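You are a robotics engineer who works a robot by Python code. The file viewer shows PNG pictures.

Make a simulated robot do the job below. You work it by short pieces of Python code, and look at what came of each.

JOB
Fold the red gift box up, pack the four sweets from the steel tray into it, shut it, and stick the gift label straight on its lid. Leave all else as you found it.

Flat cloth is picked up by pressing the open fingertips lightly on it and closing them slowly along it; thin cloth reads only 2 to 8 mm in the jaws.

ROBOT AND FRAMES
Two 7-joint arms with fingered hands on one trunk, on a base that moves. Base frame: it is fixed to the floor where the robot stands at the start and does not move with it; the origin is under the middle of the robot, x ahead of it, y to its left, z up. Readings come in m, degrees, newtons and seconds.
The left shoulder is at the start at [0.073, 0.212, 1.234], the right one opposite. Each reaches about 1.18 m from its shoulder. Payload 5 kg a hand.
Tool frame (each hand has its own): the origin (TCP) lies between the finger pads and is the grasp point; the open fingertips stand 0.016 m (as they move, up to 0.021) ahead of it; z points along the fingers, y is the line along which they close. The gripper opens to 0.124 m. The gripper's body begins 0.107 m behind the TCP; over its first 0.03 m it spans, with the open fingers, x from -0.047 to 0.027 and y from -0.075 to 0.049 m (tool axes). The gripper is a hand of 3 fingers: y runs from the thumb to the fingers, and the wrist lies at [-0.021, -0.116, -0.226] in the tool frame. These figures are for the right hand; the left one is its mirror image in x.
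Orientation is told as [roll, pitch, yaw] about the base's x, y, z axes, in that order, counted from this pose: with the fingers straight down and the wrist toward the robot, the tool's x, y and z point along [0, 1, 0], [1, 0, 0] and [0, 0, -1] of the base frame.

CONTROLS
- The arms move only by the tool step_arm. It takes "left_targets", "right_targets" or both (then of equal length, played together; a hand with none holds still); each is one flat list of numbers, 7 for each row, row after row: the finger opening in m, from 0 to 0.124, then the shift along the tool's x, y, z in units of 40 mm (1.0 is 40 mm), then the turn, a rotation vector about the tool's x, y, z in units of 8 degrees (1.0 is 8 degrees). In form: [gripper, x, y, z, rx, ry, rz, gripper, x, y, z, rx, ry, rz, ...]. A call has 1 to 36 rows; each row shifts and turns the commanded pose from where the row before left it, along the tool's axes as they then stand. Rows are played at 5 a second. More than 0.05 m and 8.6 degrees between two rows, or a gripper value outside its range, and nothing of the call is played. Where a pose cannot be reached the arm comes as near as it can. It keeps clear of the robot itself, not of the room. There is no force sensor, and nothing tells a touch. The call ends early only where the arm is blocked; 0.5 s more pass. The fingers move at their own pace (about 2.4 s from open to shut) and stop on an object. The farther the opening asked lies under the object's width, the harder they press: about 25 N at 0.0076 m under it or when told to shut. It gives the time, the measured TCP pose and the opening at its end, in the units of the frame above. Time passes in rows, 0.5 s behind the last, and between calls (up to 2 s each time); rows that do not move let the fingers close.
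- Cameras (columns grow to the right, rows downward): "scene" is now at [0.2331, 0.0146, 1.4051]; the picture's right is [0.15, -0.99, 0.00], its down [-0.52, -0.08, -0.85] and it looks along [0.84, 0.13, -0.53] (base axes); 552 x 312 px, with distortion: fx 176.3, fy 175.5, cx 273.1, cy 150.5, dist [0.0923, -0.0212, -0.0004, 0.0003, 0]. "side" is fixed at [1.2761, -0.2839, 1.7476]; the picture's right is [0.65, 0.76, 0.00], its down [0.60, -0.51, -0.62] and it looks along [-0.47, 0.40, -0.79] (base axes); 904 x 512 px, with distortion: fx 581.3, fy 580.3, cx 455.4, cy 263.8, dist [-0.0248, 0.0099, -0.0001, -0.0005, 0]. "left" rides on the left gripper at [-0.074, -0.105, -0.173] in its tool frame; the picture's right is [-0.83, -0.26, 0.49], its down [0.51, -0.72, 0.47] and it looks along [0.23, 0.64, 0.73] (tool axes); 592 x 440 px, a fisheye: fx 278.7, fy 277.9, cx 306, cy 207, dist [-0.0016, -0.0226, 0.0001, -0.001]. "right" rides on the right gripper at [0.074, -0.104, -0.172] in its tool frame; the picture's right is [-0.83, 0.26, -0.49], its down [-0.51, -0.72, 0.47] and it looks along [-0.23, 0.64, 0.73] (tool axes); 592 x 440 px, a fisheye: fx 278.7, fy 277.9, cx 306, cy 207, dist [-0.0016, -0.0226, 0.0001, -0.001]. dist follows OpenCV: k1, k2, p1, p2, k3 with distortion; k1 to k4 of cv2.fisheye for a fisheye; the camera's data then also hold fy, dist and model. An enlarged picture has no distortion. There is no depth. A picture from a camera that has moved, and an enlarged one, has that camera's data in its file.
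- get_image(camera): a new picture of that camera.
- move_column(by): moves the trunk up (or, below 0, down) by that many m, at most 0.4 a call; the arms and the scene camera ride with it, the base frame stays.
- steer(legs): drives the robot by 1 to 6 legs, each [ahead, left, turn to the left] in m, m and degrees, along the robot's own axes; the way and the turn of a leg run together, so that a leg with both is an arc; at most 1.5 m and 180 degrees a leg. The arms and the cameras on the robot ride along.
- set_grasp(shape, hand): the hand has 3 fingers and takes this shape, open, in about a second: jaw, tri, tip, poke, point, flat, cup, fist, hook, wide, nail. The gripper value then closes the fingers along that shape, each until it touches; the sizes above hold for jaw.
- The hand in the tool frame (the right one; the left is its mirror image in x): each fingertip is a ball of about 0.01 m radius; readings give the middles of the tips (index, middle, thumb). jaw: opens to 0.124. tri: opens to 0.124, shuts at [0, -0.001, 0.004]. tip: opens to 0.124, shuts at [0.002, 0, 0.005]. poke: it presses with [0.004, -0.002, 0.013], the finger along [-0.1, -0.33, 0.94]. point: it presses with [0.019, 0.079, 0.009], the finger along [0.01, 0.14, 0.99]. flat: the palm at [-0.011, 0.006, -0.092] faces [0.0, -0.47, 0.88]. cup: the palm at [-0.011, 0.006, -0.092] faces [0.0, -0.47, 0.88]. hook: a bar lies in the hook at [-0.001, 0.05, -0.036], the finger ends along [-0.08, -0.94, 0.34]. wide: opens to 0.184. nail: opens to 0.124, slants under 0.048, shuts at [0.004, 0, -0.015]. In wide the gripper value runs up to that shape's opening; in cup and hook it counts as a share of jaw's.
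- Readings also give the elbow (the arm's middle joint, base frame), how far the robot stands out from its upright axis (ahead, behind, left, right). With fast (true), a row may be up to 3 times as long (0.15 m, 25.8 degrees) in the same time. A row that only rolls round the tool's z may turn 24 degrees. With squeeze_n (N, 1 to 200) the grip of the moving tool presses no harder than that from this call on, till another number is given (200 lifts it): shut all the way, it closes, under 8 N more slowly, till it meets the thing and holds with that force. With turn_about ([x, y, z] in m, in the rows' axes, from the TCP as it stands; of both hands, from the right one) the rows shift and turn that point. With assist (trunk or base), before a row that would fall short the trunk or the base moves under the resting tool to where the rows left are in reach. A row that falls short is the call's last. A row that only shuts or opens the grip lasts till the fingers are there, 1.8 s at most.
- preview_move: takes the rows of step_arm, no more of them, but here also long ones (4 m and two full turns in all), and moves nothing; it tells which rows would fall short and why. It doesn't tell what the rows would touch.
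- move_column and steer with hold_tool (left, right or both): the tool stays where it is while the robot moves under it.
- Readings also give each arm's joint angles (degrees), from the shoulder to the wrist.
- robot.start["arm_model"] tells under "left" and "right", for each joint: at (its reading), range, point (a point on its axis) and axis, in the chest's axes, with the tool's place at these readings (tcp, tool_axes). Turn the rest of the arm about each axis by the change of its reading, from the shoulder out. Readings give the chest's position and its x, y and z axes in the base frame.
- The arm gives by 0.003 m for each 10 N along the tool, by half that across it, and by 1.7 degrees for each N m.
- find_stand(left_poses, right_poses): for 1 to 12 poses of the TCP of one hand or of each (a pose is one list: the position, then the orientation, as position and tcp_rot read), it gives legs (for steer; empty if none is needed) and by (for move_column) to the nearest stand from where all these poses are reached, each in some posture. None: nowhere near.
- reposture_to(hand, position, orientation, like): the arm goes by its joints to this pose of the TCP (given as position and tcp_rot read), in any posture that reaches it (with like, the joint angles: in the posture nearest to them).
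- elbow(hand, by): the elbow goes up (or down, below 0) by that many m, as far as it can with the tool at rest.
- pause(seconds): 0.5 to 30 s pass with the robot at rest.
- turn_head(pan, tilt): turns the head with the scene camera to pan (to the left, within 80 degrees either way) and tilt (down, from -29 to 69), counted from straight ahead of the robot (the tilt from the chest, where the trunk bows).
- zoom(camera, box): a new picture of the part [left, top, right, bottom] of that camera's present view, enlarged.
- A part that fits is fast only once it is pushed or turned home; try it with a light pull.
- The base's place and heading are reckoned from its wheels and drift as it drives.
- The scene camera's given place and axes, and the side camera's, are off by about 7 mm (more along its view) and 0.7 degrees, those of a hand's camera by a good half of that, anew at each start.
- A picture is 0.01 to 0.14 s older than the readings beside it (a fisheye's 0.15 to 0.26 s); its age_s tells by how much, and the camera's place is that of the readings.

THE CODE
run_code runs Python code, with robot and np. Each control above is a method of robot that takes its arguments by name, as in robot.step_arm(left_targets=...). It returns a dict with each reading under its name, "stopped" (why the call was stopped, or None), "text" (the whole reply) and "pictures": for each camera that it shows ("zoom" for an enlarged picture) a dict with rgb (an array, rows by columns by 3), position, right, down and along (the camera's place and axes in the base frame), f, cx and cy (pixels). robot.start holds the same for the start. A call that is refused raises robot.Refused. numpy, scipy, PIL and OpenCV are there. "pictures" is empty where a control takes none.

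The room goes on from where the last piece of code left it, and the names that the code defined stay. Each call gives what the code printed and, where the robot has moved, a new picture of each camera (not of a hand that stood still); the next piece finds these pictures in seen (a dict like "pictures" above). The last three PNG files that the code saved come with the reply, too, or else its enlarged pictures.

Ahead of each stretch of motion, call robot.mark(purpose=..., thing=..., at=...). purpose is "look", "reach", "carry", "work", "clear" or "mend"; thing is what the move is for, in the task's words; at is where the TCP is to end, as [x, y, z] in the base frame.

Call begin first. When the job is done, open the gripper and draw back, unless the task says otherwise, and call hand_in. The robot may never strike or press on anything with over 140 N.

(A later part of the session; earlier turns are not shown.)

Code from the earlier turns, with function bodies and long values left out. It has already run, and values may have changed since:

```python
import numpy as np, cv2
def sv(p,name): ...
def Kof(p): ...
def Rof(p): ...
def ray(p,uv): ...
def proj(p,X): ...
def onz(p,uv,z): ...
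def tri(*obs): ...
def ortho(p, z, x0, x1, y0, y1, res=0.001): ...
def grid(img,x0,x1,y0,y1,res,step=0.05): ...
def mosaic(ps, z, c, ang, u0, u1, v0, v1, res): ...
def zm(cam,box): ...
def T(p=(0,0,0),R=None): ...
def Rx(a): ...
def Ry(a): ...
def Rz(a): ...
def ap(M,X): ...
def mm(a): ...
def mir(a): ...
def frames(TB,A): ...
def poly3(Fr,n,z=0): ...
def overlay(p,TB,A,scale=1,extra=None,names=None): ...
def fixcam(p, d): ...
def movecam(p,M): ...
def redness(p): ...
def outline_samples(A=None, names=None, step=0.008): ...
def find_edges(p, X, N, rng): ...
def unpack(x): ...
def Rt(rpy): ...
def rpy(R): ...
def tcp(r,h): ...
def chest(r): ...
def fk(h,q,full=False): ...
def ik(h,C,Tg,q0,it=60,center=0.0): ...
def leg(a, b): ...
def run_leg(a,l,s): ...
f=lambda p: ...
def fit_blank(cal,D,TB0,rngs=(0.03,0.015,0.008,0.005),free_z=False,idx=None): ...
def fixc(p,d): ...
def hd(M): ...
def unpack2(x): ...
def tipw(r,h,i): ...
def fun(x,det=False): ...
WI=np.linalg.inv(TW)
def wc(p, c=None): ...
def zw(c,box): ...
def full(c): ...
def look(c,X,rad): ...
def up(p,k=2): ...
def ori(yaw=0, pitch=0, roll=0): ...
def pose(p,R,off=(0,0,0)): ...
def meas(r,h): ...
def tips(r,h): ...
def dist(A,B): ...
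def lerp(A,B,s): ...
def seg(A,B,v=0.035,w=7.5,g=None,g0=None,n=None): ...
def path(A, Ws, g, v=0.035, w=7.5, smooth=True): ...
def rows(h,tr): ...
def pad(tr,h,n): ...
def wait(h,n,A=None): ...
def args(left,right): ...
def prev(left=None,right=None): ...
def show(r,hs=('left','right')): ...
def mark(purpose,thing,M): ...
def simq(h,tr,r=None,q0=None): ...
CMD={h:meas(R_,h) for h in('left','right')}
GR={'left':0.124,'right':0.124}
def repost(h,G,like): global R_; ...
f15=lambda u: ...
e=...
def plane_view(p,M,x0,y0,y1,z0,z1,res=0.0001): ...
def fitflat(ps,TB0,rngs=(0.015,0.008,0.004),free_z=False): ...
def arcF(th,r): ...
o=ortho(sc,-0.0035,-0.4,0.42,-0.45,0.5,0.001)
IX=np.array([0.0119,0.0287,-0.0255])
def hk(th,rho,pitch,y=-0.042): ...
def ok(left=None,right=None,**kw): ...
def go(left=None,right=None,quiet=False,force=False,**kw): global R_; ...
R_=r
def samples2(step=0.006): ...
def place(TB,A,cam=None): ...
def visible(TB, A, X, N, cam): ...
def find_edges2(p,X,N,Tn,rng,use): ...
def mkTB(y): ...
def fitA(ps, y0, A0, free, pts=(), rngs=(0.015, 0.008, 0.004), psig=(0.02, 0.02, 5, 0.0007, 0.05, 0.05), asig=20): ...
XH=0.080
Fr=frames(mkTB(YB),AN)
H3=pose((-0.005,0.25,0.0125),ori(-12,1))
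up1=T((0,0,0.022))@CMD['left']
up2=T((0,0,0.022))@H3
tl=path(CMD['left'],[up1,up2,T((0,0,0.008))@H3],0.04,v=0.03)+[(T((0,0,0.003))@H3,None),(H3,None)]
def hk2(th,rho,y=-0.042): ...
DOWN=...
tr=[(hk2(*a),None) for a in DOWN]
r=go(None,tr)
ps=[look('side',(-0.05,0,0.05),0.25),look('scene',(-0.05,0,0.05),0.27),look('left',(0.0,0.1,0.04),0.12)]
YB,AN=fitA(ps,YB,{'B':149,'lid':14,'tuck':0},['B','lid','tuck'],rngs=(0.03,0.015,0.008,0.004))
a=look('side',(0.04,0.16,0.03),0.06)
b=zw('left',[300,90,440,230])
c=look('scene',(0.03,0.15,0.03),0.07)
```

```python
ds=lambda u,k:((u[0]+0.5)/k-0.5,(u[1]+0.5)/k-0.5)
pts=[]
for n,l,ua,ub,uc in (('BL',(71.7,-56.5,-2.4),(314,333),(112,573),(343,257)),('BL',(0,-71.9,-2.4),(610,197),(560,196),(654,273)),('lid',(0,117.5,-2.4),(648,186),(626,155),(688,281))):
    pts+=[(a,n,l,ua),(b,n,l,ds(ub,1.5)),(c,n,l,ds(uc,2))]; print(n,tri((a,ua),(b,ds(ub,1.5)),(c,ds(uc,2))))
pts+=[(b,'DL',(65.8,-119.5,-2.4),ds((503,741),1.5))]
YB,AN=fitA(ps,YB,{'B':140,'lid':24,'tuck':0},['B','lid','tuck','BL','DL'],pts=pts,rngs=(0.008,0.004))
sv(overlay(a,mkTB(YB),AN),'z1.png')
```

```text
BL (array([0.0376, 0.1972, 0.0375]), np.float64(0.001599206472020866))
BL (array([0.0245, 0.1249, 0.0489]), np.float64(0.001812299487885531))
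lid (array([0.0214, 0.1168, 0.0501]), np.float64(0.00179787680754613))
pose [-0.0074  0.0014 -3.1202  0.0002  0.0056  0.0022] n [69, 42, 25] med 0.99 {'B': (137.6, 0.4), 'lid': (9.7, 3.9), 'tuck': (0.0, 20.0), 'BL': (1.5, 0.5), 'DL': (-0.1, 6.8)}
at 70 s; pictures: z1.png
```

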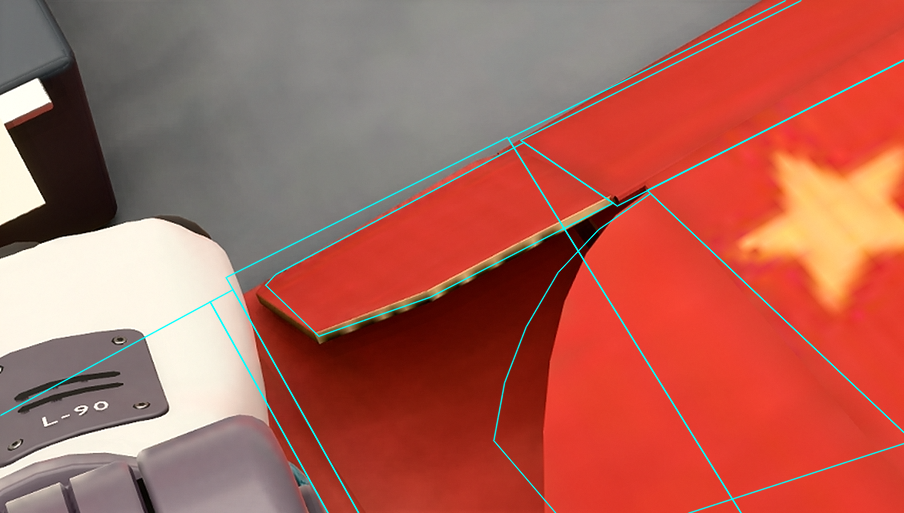

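```python
YB=np.array([0.0002,-0.0002,0.69,0,0,0])
tr=[(hk2(*a),None) for a in ((150,.19),(142,.212),(134,.232),(126,.247),(117,.256),(108,.26),(99,.263),(90,.265),(82,.267))]
mark('clear','red gift box',tr[-1][0])
r=go(None,tr)
ps=[look('side',(0.04,0,0.1),0.25),look('scene',(0.04,0,0.1),0.27),look('left',(0.08,0.12,0.06),0.1)]
YB,AN=fitA(ps,YB,{'B':76,'lid':10,'tuck':0},['B','lid','tuck','F'],rngs=(0.03,0.015,0.008,0.004))
sv(overlay(ps[0],mkTB(YB),AN),'z1.png'); sv(overlay(ps[2],mkTB(YB),AN,1.5),'z3.png')
Fr=frames(mkTB(YB),AN); print(ap(np.linalg.inv(Fr['tuck']),tips(R_,'right')))
```

```text
right tcp [ 0.1004 -0.056   0.2356] err mm [-1.4 -2.1 -0.5] rot err [ 0.1 -0.1 -0.1] w 0.032 q [98.3, 38.3, -82.2, 107.0, 48.3, -80.6, 70.8] elbow [-0.21 -0.48  0.43]
    tips(tool) [[0.0108, 0.0291, -0.0262], [-0.014, 0.032, -0.0192], [0.0622, 0.059, -0.0514]] W [[0.1295, -0.0453, 0.2618], [0.1324, -0.0701, 0.2548], [0.1595, 0.006, 0.2872]]
pose [ 0.001  -0.0008  0.5311 -0.      0.0018  0.0007] n [133, 178, 25] med 0.59 {'B': (94.3, 0.6), 'lid': (-4.9, 1.3), 'tuck': (0.3, 3.8), 'F': (1.6, 0.6)}
[[ 0.0391 -0.0456 -0.056 ]
 [ 0.032  -0.0705 -0.0586]
 [ 0.0646  0.0054 -0.0863]]
at 73 s; pictures: scene, right, side, z1.png, z3.png
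```

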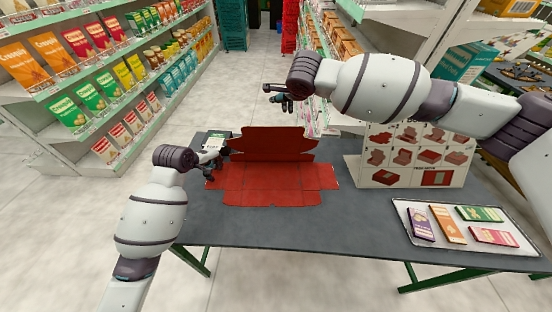

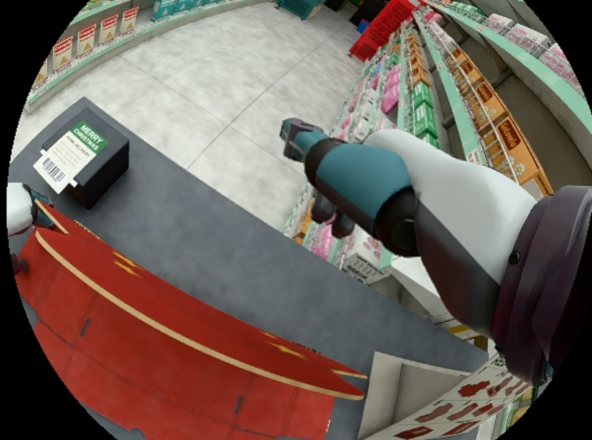

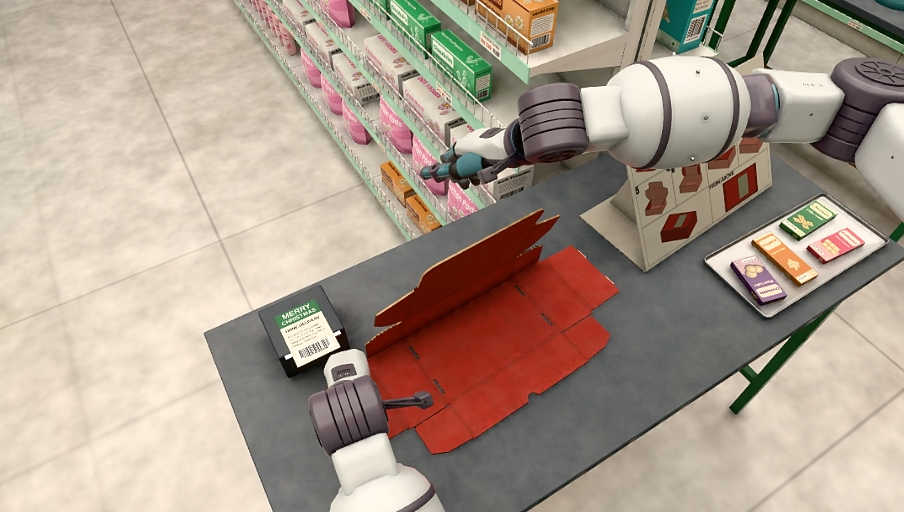

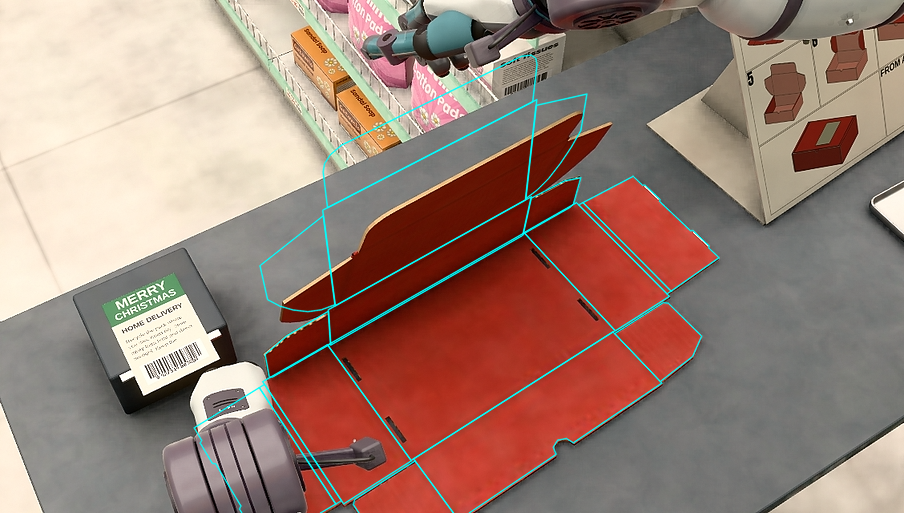

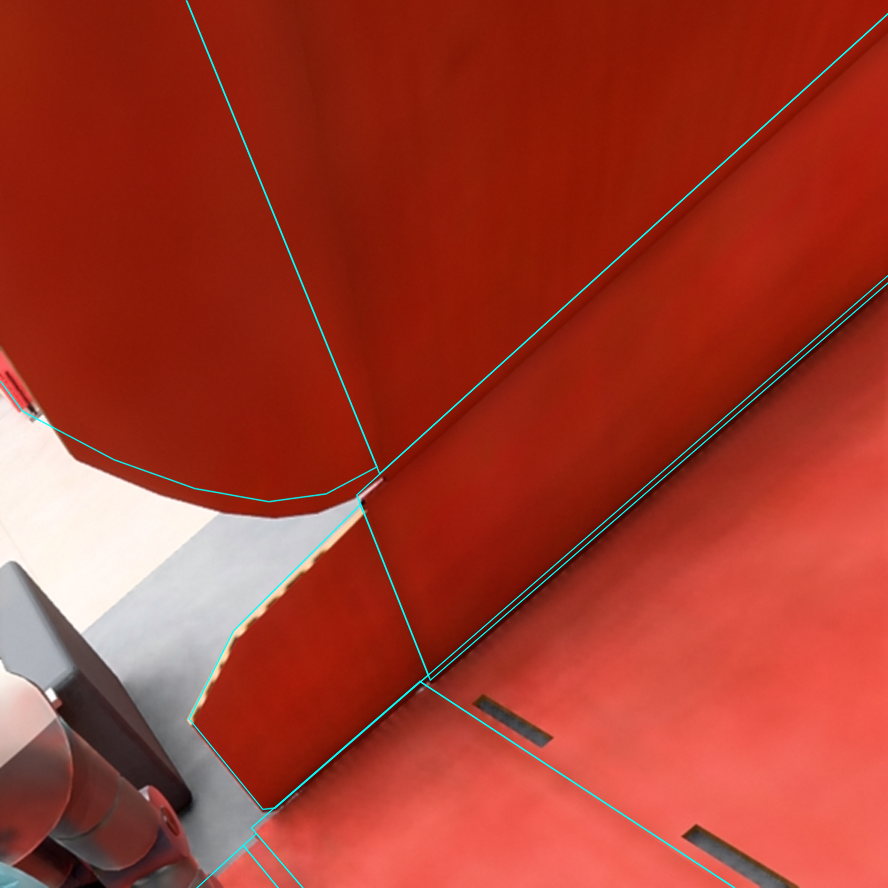

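```python
YB,AN=fitA(ps,YB,{'B':96,'lid':11,'tuck':0},['B','lid','tuck','F','DL','DR','BL','BR'],rngs=(0.015,0.008,0.004))
sv(overlay(ps[0],mkTB(YB),AN),'z1.png'); sv(overlay(ps[1],mkTB(YB),AN,2),'z2.png')
Fr=frames(mkTB(YB),AN); print(poly3(Fr,'tuck'),poly3(Fr,'DR'))
sv(up(look('left',(-0.15,0.15,0),0.03),1.5),'z3.png')
```

```text
pose [ 0.0008 -0.0009  0.5303  0.0002 -0.001   0.0003] n [232, 250, 36] med 0.63 {'B': (96.8, 0.6), 'lid': (10.5, 0.9), 'tuck': (2.8, 0.9), 'F': (1.7, 0.7), 'DL': (0.2, 0.8), 'DR': (-0.6, 0.8), 'BL': (-2.1, 1.0), 'BR': (-1.7, 0.8)}
[[ 0.0226  0.1119  0.2158]
 [ 0.0063  0.1118  0.2606]
 [ 0.0032  0.1095  0.2691]
 [ 0.0008  0.1034  0.2758]
 [-0.0007  0.0923  0.2802]
 [ 0.001  -0.0941  0.2802]
 [ 0.0027 -0.1052  0.2758]
 [ 0.0052 -0.1113  0.2691]
 [ 0.0084 -0.1135  0.2606]
 [ 0.0247 -0.1133  0.2158]] [[ 0.0684 -0.1178  0.075 ]
 [ 0.0675 -0.133   0.079 ]
 [ 0.0651 -0.1472  0.0877]
 [ 0.0609 -0.1614  0.1023]
 [ 0.056  -0.1736  0.1187]
 [ 0.0505 -0.1838  0.1372]
 [ 0.0348 -0.1839  0.1875]
 [ 0.027  -0.1182  0.2085]]
at 73 s; pictures: z1.png, z2.png, z3.png
```

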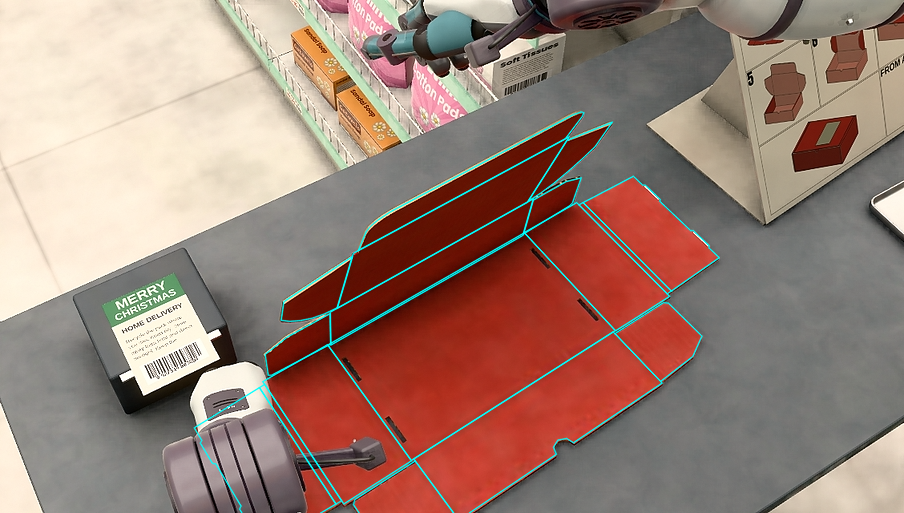

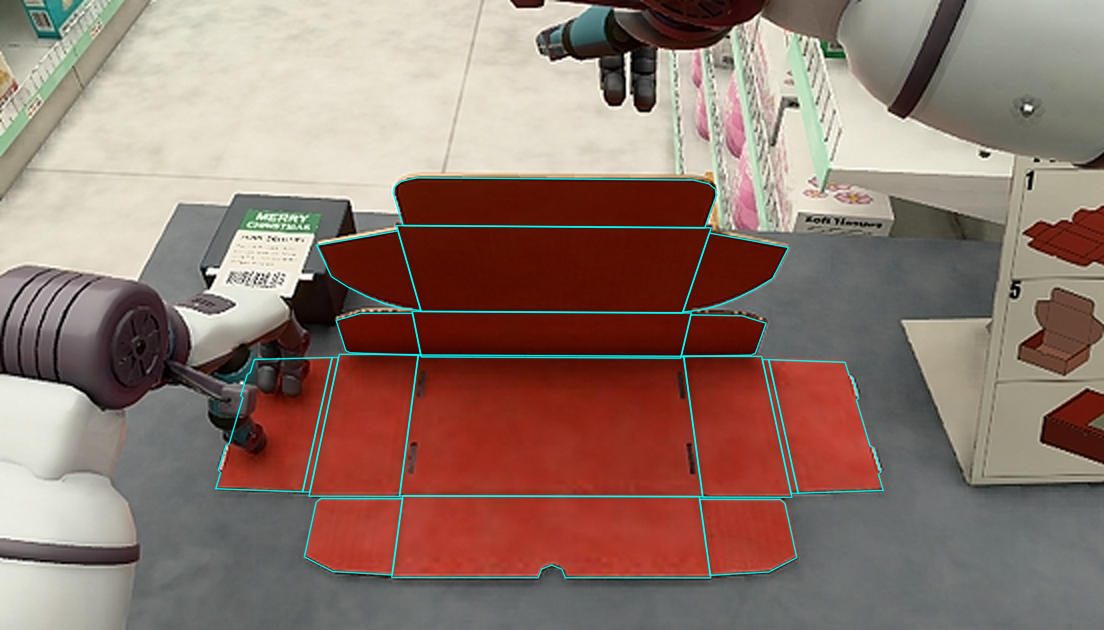

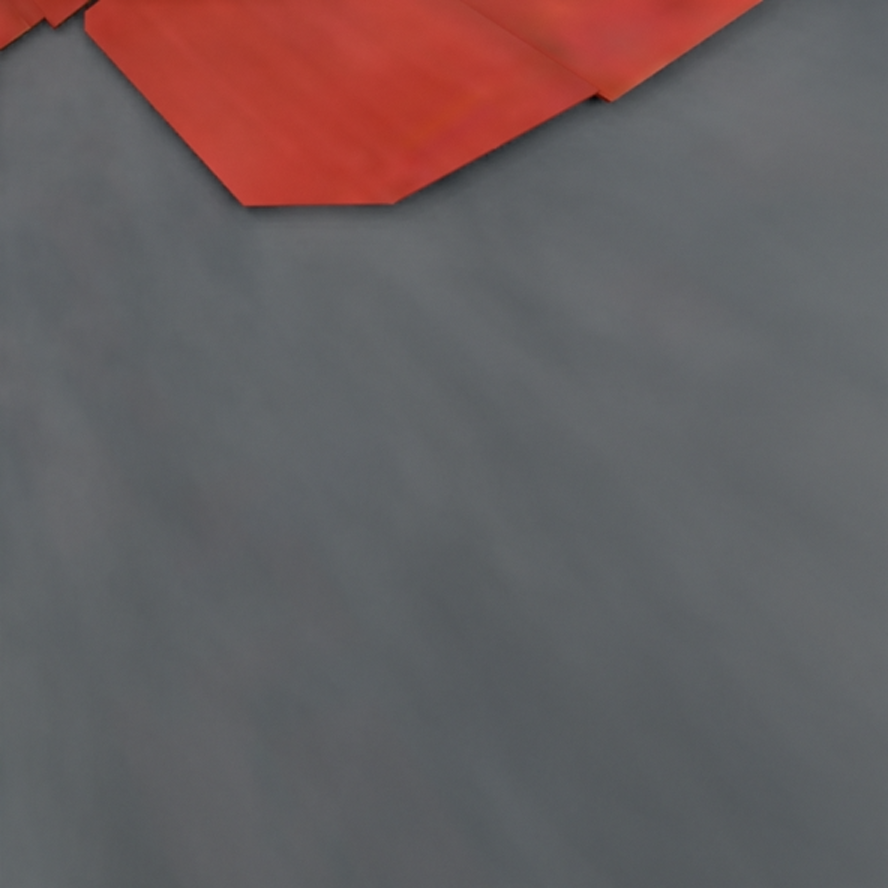

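```python
H4=pose((0.006,0.064,0.0133),ori(-76,0.7))
tl=path(CMD['left'],[T((-0.005,0.005,0.025))@CMD['left'],pose((-0.012,0.23,0.045),ori(-55,3)),pose((0.0,0.1,0.04),ori(-76,2)),T((0,0,0.008))@H4],0.08,v=0.035,w=8)+[(T((0,0,0.003))@H4,None),(H4,None)]
GRp=pose((-0.2,-0.1,0.22),ori(0,10))
tr=path(CMD['right'],[T((0,0,0.075))@CMD['right'],pose((-0.1,-0.1,0.32),ori(0,5)),GRp],None,v=0.035)
print(len(tl),len(tr))
mark('reach','red gift box',H4)
r=go(tl,tr)
r=robot.set_grasp(shape='jaw',hand='right'); R_=r; GR['right']=0.124
ps=[look('side',(0.04,0,0.1),0.25),look('scene',(0.04,0,0.1),0.27)]
YB,AN=fitA(ps,YB,AN,['B','lid','tuck','F'],rngs=(0.015,0.008,0.004))
sv(overlay(ps[0],mkTB(YB),AN),'z1.png'); sv(up(look('right',tips(R_,'left').mean(0),0.08),1.5),'z2.png')
e=look('right',(-0.29,-0.03,-0.003),0.08); o=ortho(e,-0.003,-0.36,-0.22,-0.12,0.08,0.0003); sv(grid(o,-0.36,-0.22,-0.12,0.08,0.0003,0.01),'z3.png')
```

```text
13 12
PREVIEW ['right hand would fall short: row 9, 10, 11, 12 (row 9: joint 4 at its end (1 is at the shoulder); short by 0.008 m and 0.0 degrees; the last pose is in reach with the trunk moved by -0.4 m; with assist the robot looks for a place from which the rows are in reach)', 'left fingertips at the last pose, as now bent (base frame): [[0.882, 0.087, 0.831], [0.858, 0.084, 0.831], [0.877, 0.025, 0.831]]', 'right fingertips at the last pose, as now bent (base frame): [[1.083, 0.177, 1.073], [1.084, 0.202, 1.066], [1.05, 0.131, 1.103]]']
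Traceback (most recent call last):
  File "code44", line 8, in <module>
    r=go(tl,tr)
  File "code32", line 15, in go
    if not ok(part.get('left'),part.get('right')) and not force: raise RuntimeError('preview short')
                                                                 ^^^^^^^^^^^^^^^^^^^^^^^^^^^^^^^^^^^
RuntimeError: preview short
at 73 s; pictures: scene, side
```

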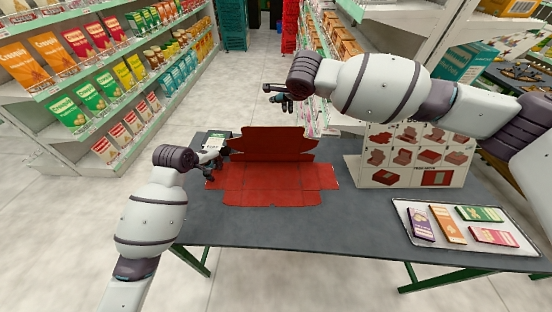

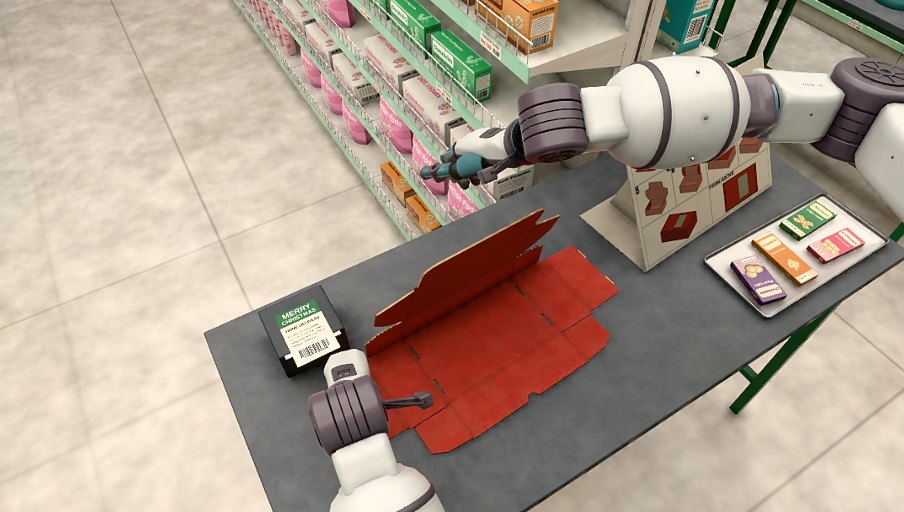

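```python
mark('reach','red gift box',H4)
r=robot.move_column(by=0.05); R_=r
for h in CMD: CMD[h]=T((0,0,0.05))@CMD[h]
show(r); print(r['stopped'],(WI@chest(r))[:3,3],r['trunk travel left (down, up)'])
tl=path(CMD['left'],[pose((-0.015,0.23,0.055),ori(-55,3)),pose((0.0,0.1,0.04),ori(-76,2)),T((0,0,0.008))@H4],0.08,v=0.035,w=8)+[(T((0,0,0.003))@H4,None),(H4,None)]
GRp=pose((-0.22,-0.1,0.14),ori(0,10))
tr=path(CMD['right'],[pose((0.05,-0.06,0.305),ori(0,0)),pose((-0.14,-0.09,0.305),ori(0,0)),GRp],None,v=0.035)
print(len(tl),len(tr),ok(tl,tr))
```

```text
left tcp [-0.0045  0.251   0.0618] err mm [ 0.5  1.  -0.7] rot err [0.2 0.1 0.1] w 0.0421 q [21.2, 24.9, -10.7, 108.3, 25.2, -76.5, 5.4] elbow [-0.52  0.4   0.13]
    tips(tool) [[-0.0087, 0.0301, 0.0048], [0.0155, 0.0284, 0.0046], [-0.0013, -0.0308, 0.003]] W [[0.0232, 0.2362, 0.0574], [0.0266, 0.2603, 0.0577], [-0.0348, 0.2561, 0.0583]]
right tcp [ 0.1031 -0.0543  0.2832] err mm [ 1.2 -0.4 -2.9] rot err [ 0.3 -0.  -0. ] w 0.032 q [67.9, 28.9, -53.5, 100.9, 34.8, -91.7, 52.5] elbow [-0.25 -0.41  0.35]
    tips(tool) [[0.0108, 0.0291, -0.0262], [-0.014, 0.032, -0.0192], [0.0622, 0.059, -0.0514]] W [[0.1322, -0.0436, 0.3094], [0.1351, -0.0684, 0.3023], [0.1621, 0.0076, 0.3349]]
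None [-0.6614 -0.0033  0.5527] [-0.558, 0.006]
PREVIEW ['right hand would fall short: row 11 (row 11: joint 4 at its end (1 is at the shoulder); short by 0.023 m and 1.0 degrees; the last pose is in reach with the trunk moved by -0.55 m; with assist the robot looks for a place from which the rows are in reach)', 'left fingertips at the last pose, as now bent (base frame): [[0.882, 0.087, 0.831], [0.858, 0.084, 0.831], [0.878, 0.025, 0.832]]', 'right fingertips at the last pose, as now bent (base frame): [[1.103, 0.173, 0.992], [1.103, 0.198, 0.986], [1.069, 0.127, 1.022]]']
12 12 False
at 74 s; pictures: scene, right, left, side
```

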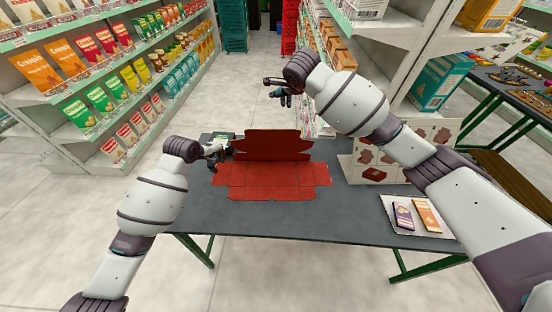

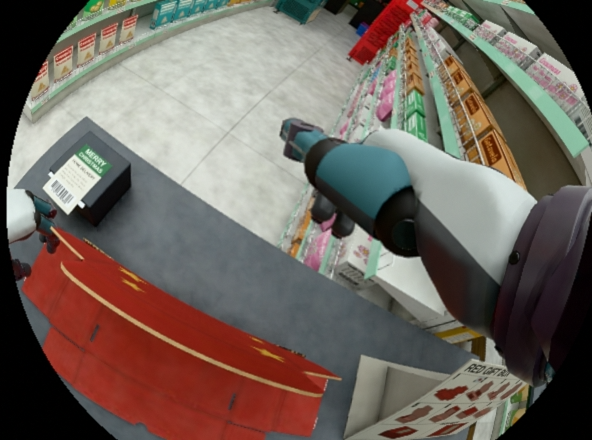

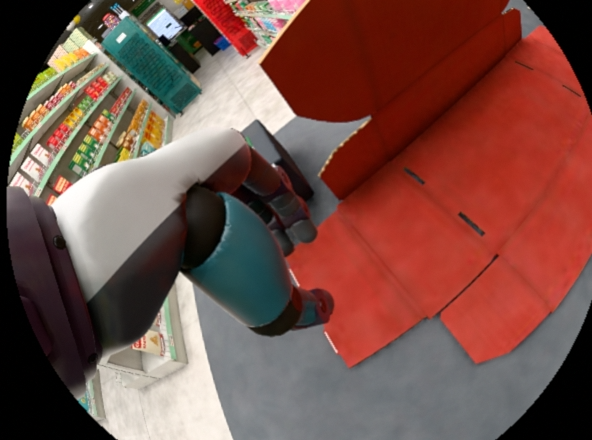

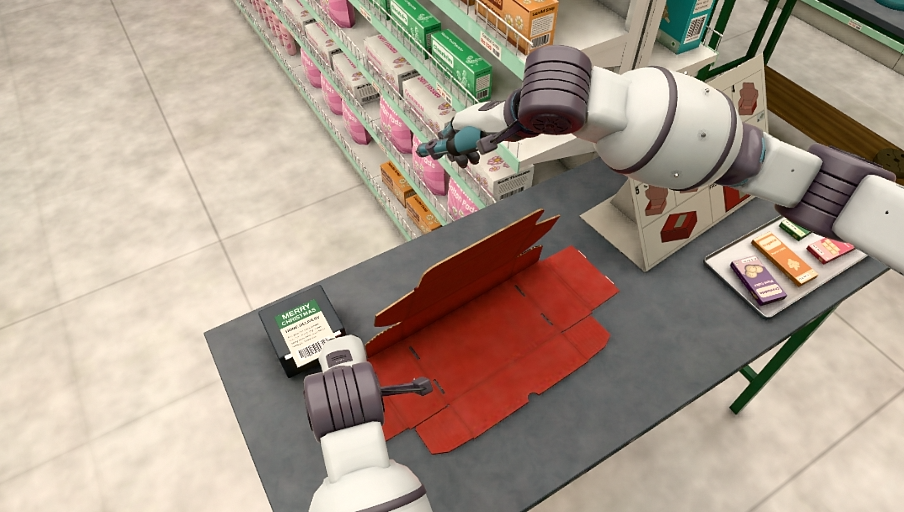

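```python
GRp=pose((-0.19,-0.1,0.09),ori(0,5))
tr=path(CMD['right'],[pose((0.05,-0.06,0.305),ori(0,0)),pose((-0.125,-0.08,0.305),ori(0,0)),pose((-0.14,-0.09,0.18),ori(0,0)),GRp],None,v=0.035)
mark('reach','red gift box',H4)
r=go(tl,tr)
r=robot.set_grasp(shape='jaw',hand='right'); R_=r; GR['right']=0.124
ps=[look('side',(0.04,0,0.1),0.25),look('scene',(0.04,0,0.1),0.27)]
YB,AN=fitA(ps,YB,AN,['B','lid','tuck','F'],rngs=(0.015,0.008,0.004))
sv(overlay(ps[0],mkTB(YB),AN),'z1.png'); sv(up(look('right',tips(R_,'left').mean(0),0.08),1.5),'z2.png')
e=look('right',(-0.29,-0.03,-0.003),0.08); o=ortho(e,-0.003,-0.36,-0.22,-0.12,0.08,0.0003); sv(grid(o,-0.36,-0.22,-0.12,0.08,0.0003,0.01),'z3.png')
```

```text
left tcp [0.0075 0.0634 0.0166] err mm [ 1.5 -0.6  3.3] rot err [ 0.3  0.1 -0.2] w 0.0816 q [38.3, 21.2, -31.5, 86.8, 60.7, -77.3, -48.7] elbow [-0.4   0.37  0.17]
    tips(tool) [[-0.0087, 0.0485, 0.0053], [0.0151, 0.0503, 0.004], [0.0, -0.0507, 0.0038]] W [[0.0106, 0.0142, 0.0116], [0.0342, 0.0181, 0.0129], [-0.0046, 0.1126, 0.0124]]
right tcp [-0.1894 -0.0993  0.0889] err mm [ 0.6  0.7 -1.1] rot err [ 0.3 -0.  -0.1] w 0.032 q [37.6, 47.7, -65.1, 136.1, 5.8, -87.9, 74.1] elbow [-0.45 -0.54  0.26]
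    tips(tool) [[0.0108, 0.0291, -0.0262], [-0.014, 0.032, -0.0192], [0.0622, 0.059, -0.0514]] W [[-0.1626, -0.0887, 0.1176], [-0.1592, -0.1135, 0.1107], [-0.135, -0.0375, 0.1455]]
pose [ 0.0018 -0.0031 -0.3478  0.0005 -0.0009  0.0048] n [184, 162] med 0.49 {'B': (93.0, 0.5), 'lid': (10.8, 0.8), 'tuck': (3.0, 0.9), 'F': (1.3, 0.8)}
at 79 s; pictures: scene, right, left, side, z1.png, z2.png, z3.png
```

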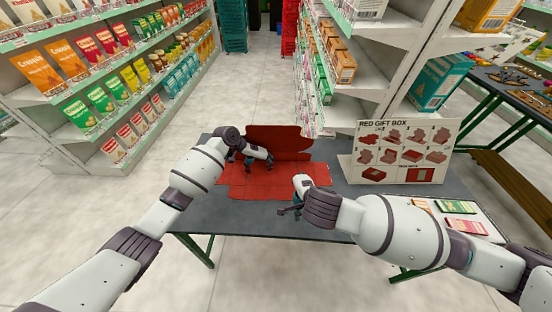

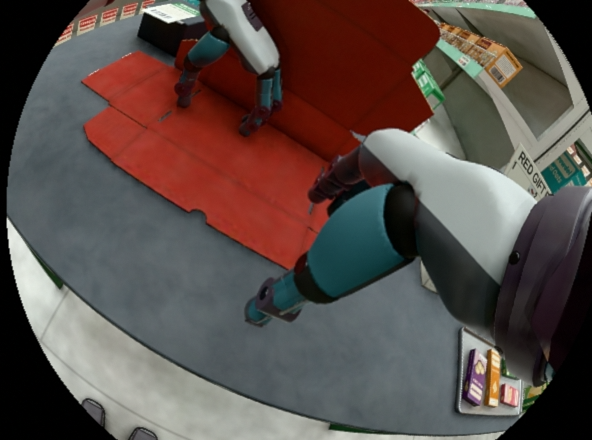

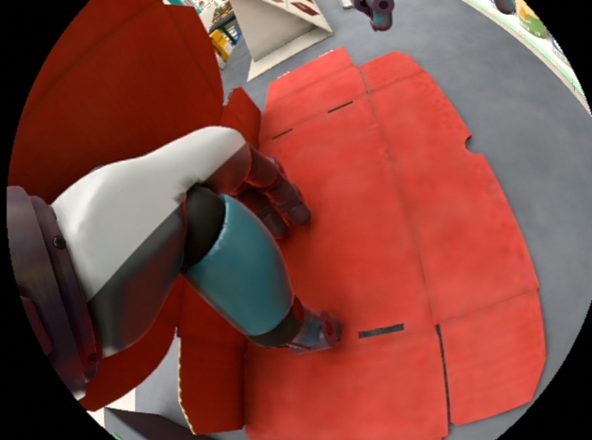

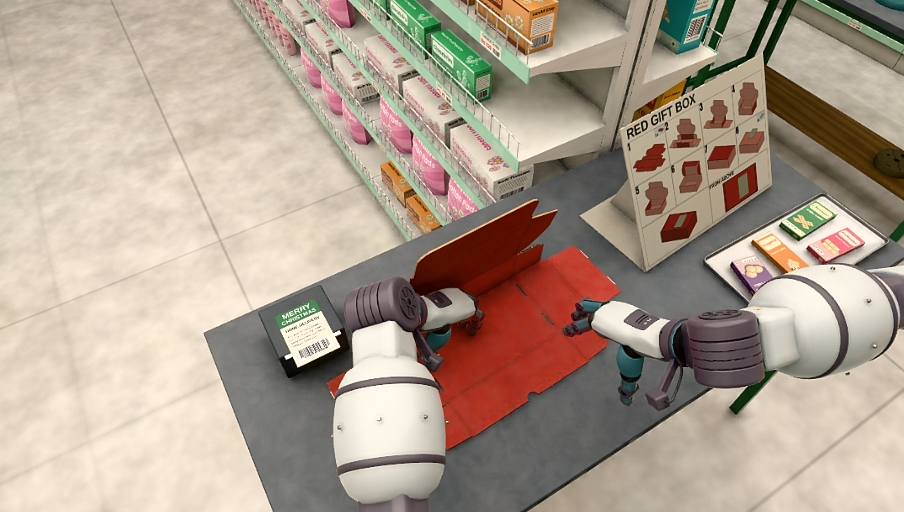

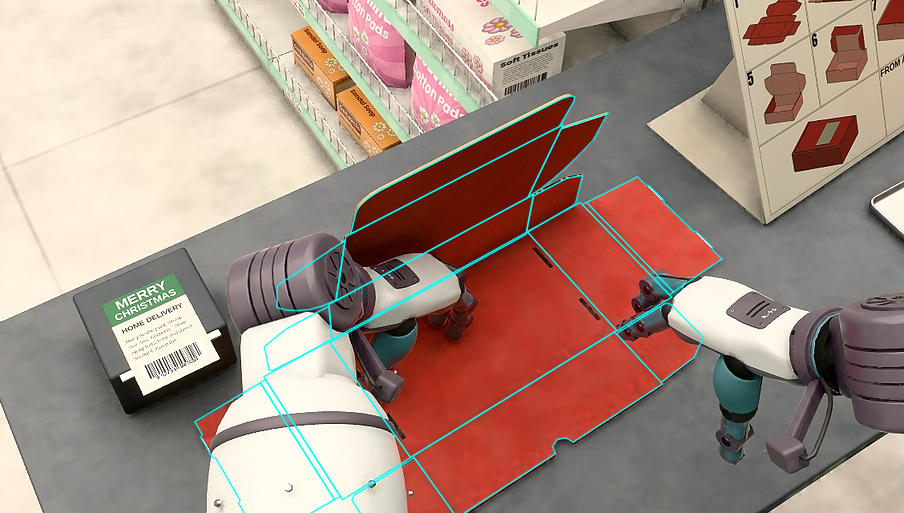

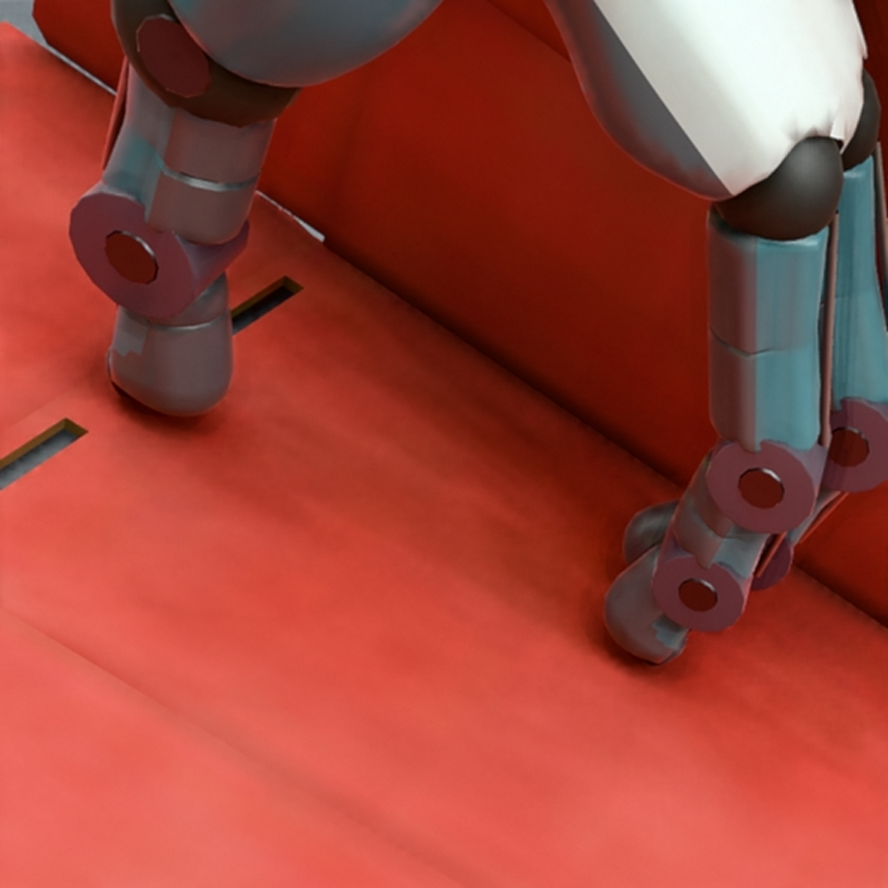

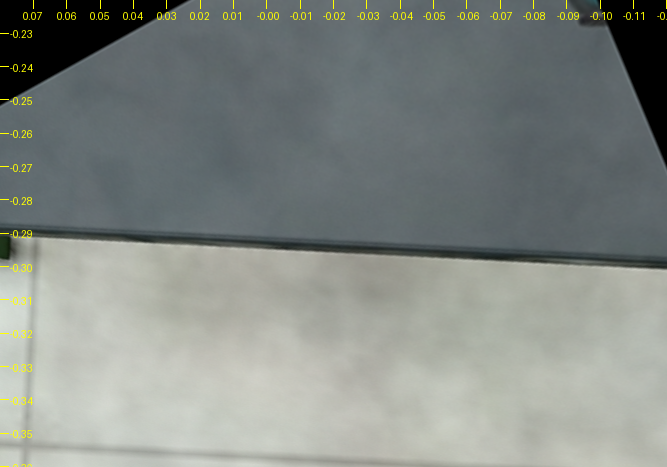

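```python
show(R_,['right'])
THB=np.array([0,-0.0527,0.0035])
H5=T((-0.178,0,0))@H4
tl=wait('left',2)+seg(CMD['left'],T((-0.008,0,0))@H4,n=1)+seg(T((-0.008,0,0))@H4,H5,v=0.02)
PRE=pose((-0.362,-0.085,-0.026),ori(20,30),THB)
tr=path(CMD['right'],[pose((-0.365,-0.1,0.035),ori(15,22),THB),PRE],0.084,v=0.02)
print(len(tl),len(tr),simq('right',tr)[-1],simq('left',tl)[-1])
mark('carry','red gift box',H5)
r=go(tl,tr)
ps=[look('side',(-0.14,0,0.1),0.25),look('scene',(-0.14,0,0.1),0.27),zw('left',[240,40,560,420])]
y=YB.copy(); y[0]-=0.175
YB,AN=fitA(ps,y,AN,['B','lid','F'],rngs=(0.03,0.015,0.008,0.004))
sv(overlay(ps[0],mkTB(YB),AN),'z1.png'); sv(overlay(ps[2],mkTB(YB),AN,1.5),'z2.png')
```

```text
right tcp [-0.1896 -0.0995  0.0892] err mm [ 0.4  0.5 -0.8] rot err [ 0.3 -0.1  0. ] w 0.1167 q [37.6, 47.7, -65.1, 136.2, 5.8, -87.9, 74.1] elbow [-0.45 -0.54  0.26]
    tips(tool) [[0.009, 0.0714, 0.0037], [-0.0163, 0.0713, 0.005], [0.0086, -0.0659, 0.0039]] W [[-0.1182, -0.0904, 0.0919], [-0.1182, -0.1157, 0.0904], [-0.2549, -0.0908, 0.0795]]
12 10 (array([  7.146 ,  53.5265, -69.3149, 133.2822, -52.228 , -55.5608,  84.2618]), np.float64(2.9765061954384873e-16), array([-0.6272, -0.5797,  0.2391])) (array([ 29.9468,  40.439 , -45.6207, 113.95  ,  61.631 , -63.9625, -29.8972]), np.float64(1.590866936322015e-16), array([-0.4874,  0.5017,  0.2062]))
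left tcp [-0.1701  0.0648  0.0148] err mm [1.9 0.8 1.5] rot err [-0.3 -0.4  0.4] w 0.0795 q [19.7, 29.5, -29.3, 113.8, 55.9, -76.2, -38.2] elbow [-0.54  0.43  0.14]
    tips(tool) [[-0.0088, 0.0501, 0.0048], [0.0153, 0.0503, 0.0039], [0.0001, -0.0508, 0.0037]] W [[-0.1662, 0.014, 0.0109], [-0.1428, 0.0198, 0.0119], [-0.1826, 0.114, 0.0101]]
right tcp [-0.3221 -0.07    0.0024] err mm [-1.3  0.  -1. ] rot err [ 0.  -0.1 -0.1] w 0.0854 q [17.4, 55.1, -81.0, 133.3, -52.7, -61.1, 89.2] elbow [-0.58 -0.58  0.25]
    tips(tool) [[0.0087, 0.0517, 0.0048], [-0.0159, 0.0518, 0.0047], [0.0001, -0.0527, 0.0036]] W [[-0.2807, -0.0458, 0.0241], [-0.2723, -0.0689, 0.0243], [-0.3633, -0.0848, -0.0272]]
pose [-0.167  -0.0176  0.3674 -0.0001  0.0009 -0.0019] n [12, 22, 7] med 0.55 {'B': (96.0, 2.8), 'lid': (6.7, 3.5), 'F': (1.3, 20.0)}
at 82 s; pictures: scene, right, left, side, z1.png, z2.png
```

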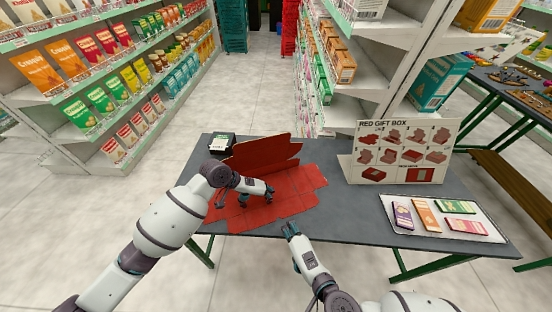

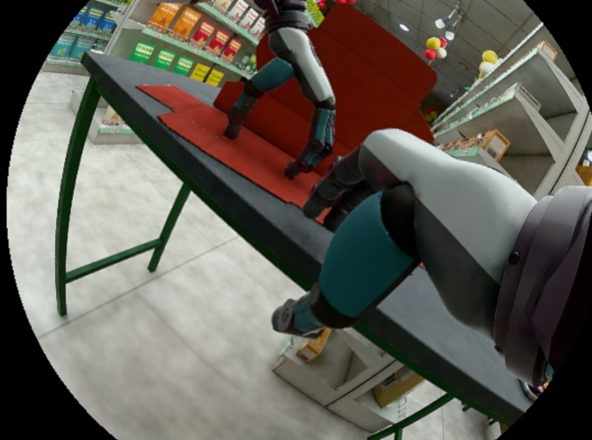

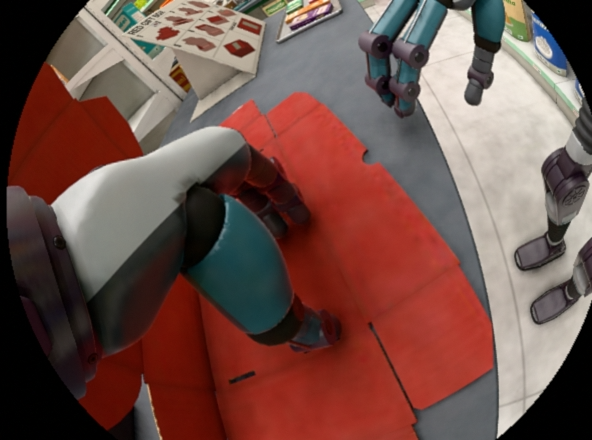

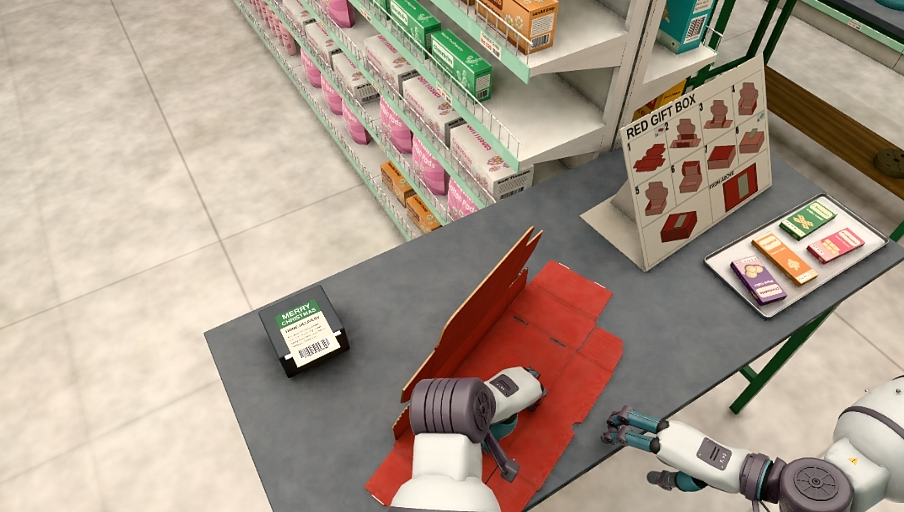

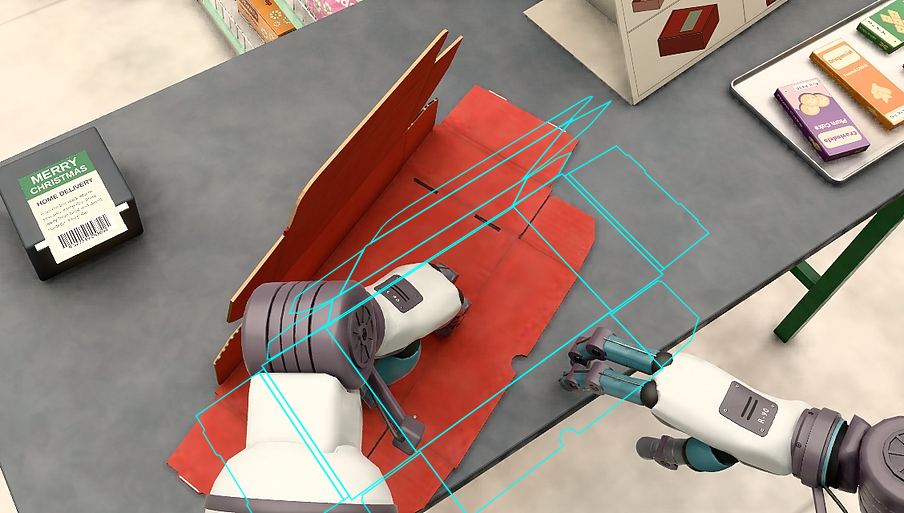

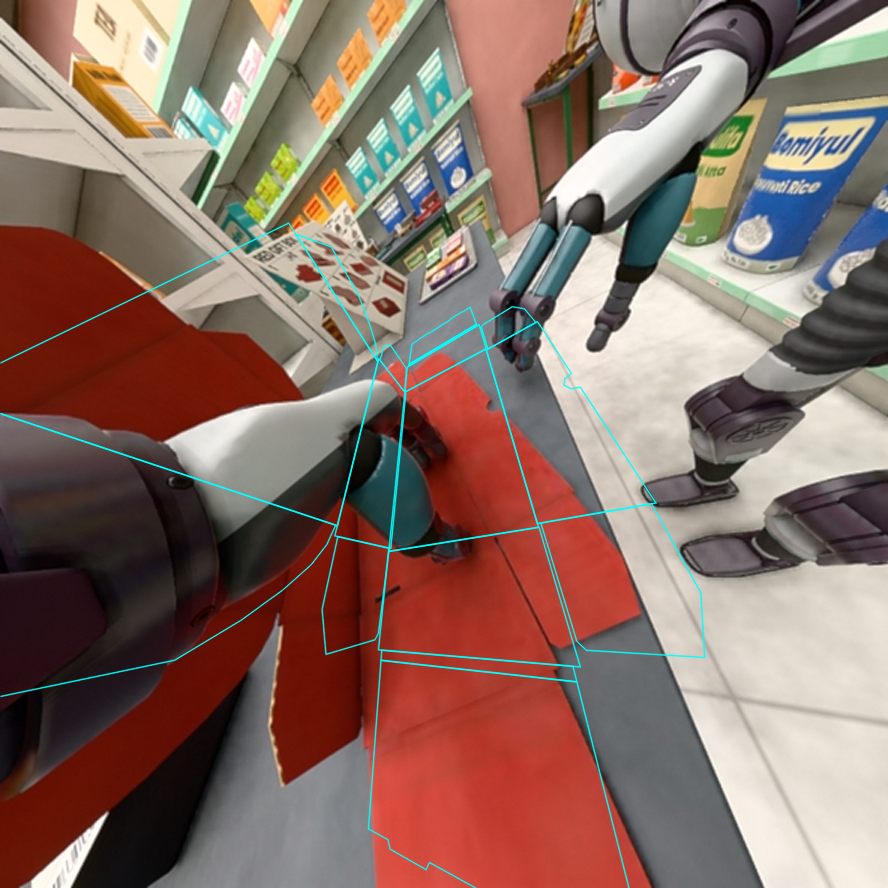

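```python
print(onz(ps[0],[(520,356),(476,85),(578,139),(167,464)],0))
def initpose(p,pairs):
    X=onz(p,[u for l,u in pairs],0)[:,:2]; L=np.array([l for l,u in pairs]); a=L-L.mean(0); b=X-X.mean(0)
    th=np.arctan2(np.sum(a[:,0]*b[:,1]-a[:,1]*b[:,0]),np.sum(a*b)); t=X.mean(0)-Rz(np.degrees(th))[:2,:2]@L.mean(0); return np.r_[t,np.degrees(th),0,0,0]
y=initpose(ps[0],[((0.0707,-0.284),(476,85)),((-0.0707,-0.284),(578,139)),((0.0707,0.284),(167,464))]); print(y)
YB,AN=fitA(ps,y,{'B':93,'lid':10.8,'tuck':3},['B','lid','F'],rngs=(0.02,0.015,0.008,0.004))
sv(overlay(ps[0],mkTB(YB),AN),'z1.png'); sv(overlay(ps[2],mkTB(YB),AN,1.5),'z2.png')
print(ap(np.linalg.inv(mkTB(YB)),tips(R_,'left')))
sv(up(look('right',(-0.23,0.06,0),0.04),1.5),'z3.png')
```

```text
[[-0.228  -0.0348  0.    ]
 [ 0.0673 -0.2226  0.    ]
 [-0.063  -0.2704  0.    ]
 [-0.1234  0.3118  0.    ]]
[-0.0939  0.0207 19.7826  0.      0.      0.    ]
pose [-0.093   0.0208 19.5535  0.0011 -0.0112  0.0428] n [239, 217, 151] med 0.48 {'B': (89.4, 0.4), 'lid': (10.5, 0.5), 'F': (2.9, 0.5)}
[[-0.0712  0.0181  0.0097]
 [-0.0472  0.0158  0.0108]
 [-0.0532  0.1178  0.0089]]
at 82 s; pictures: z1.png, z2.png, z3.png
```

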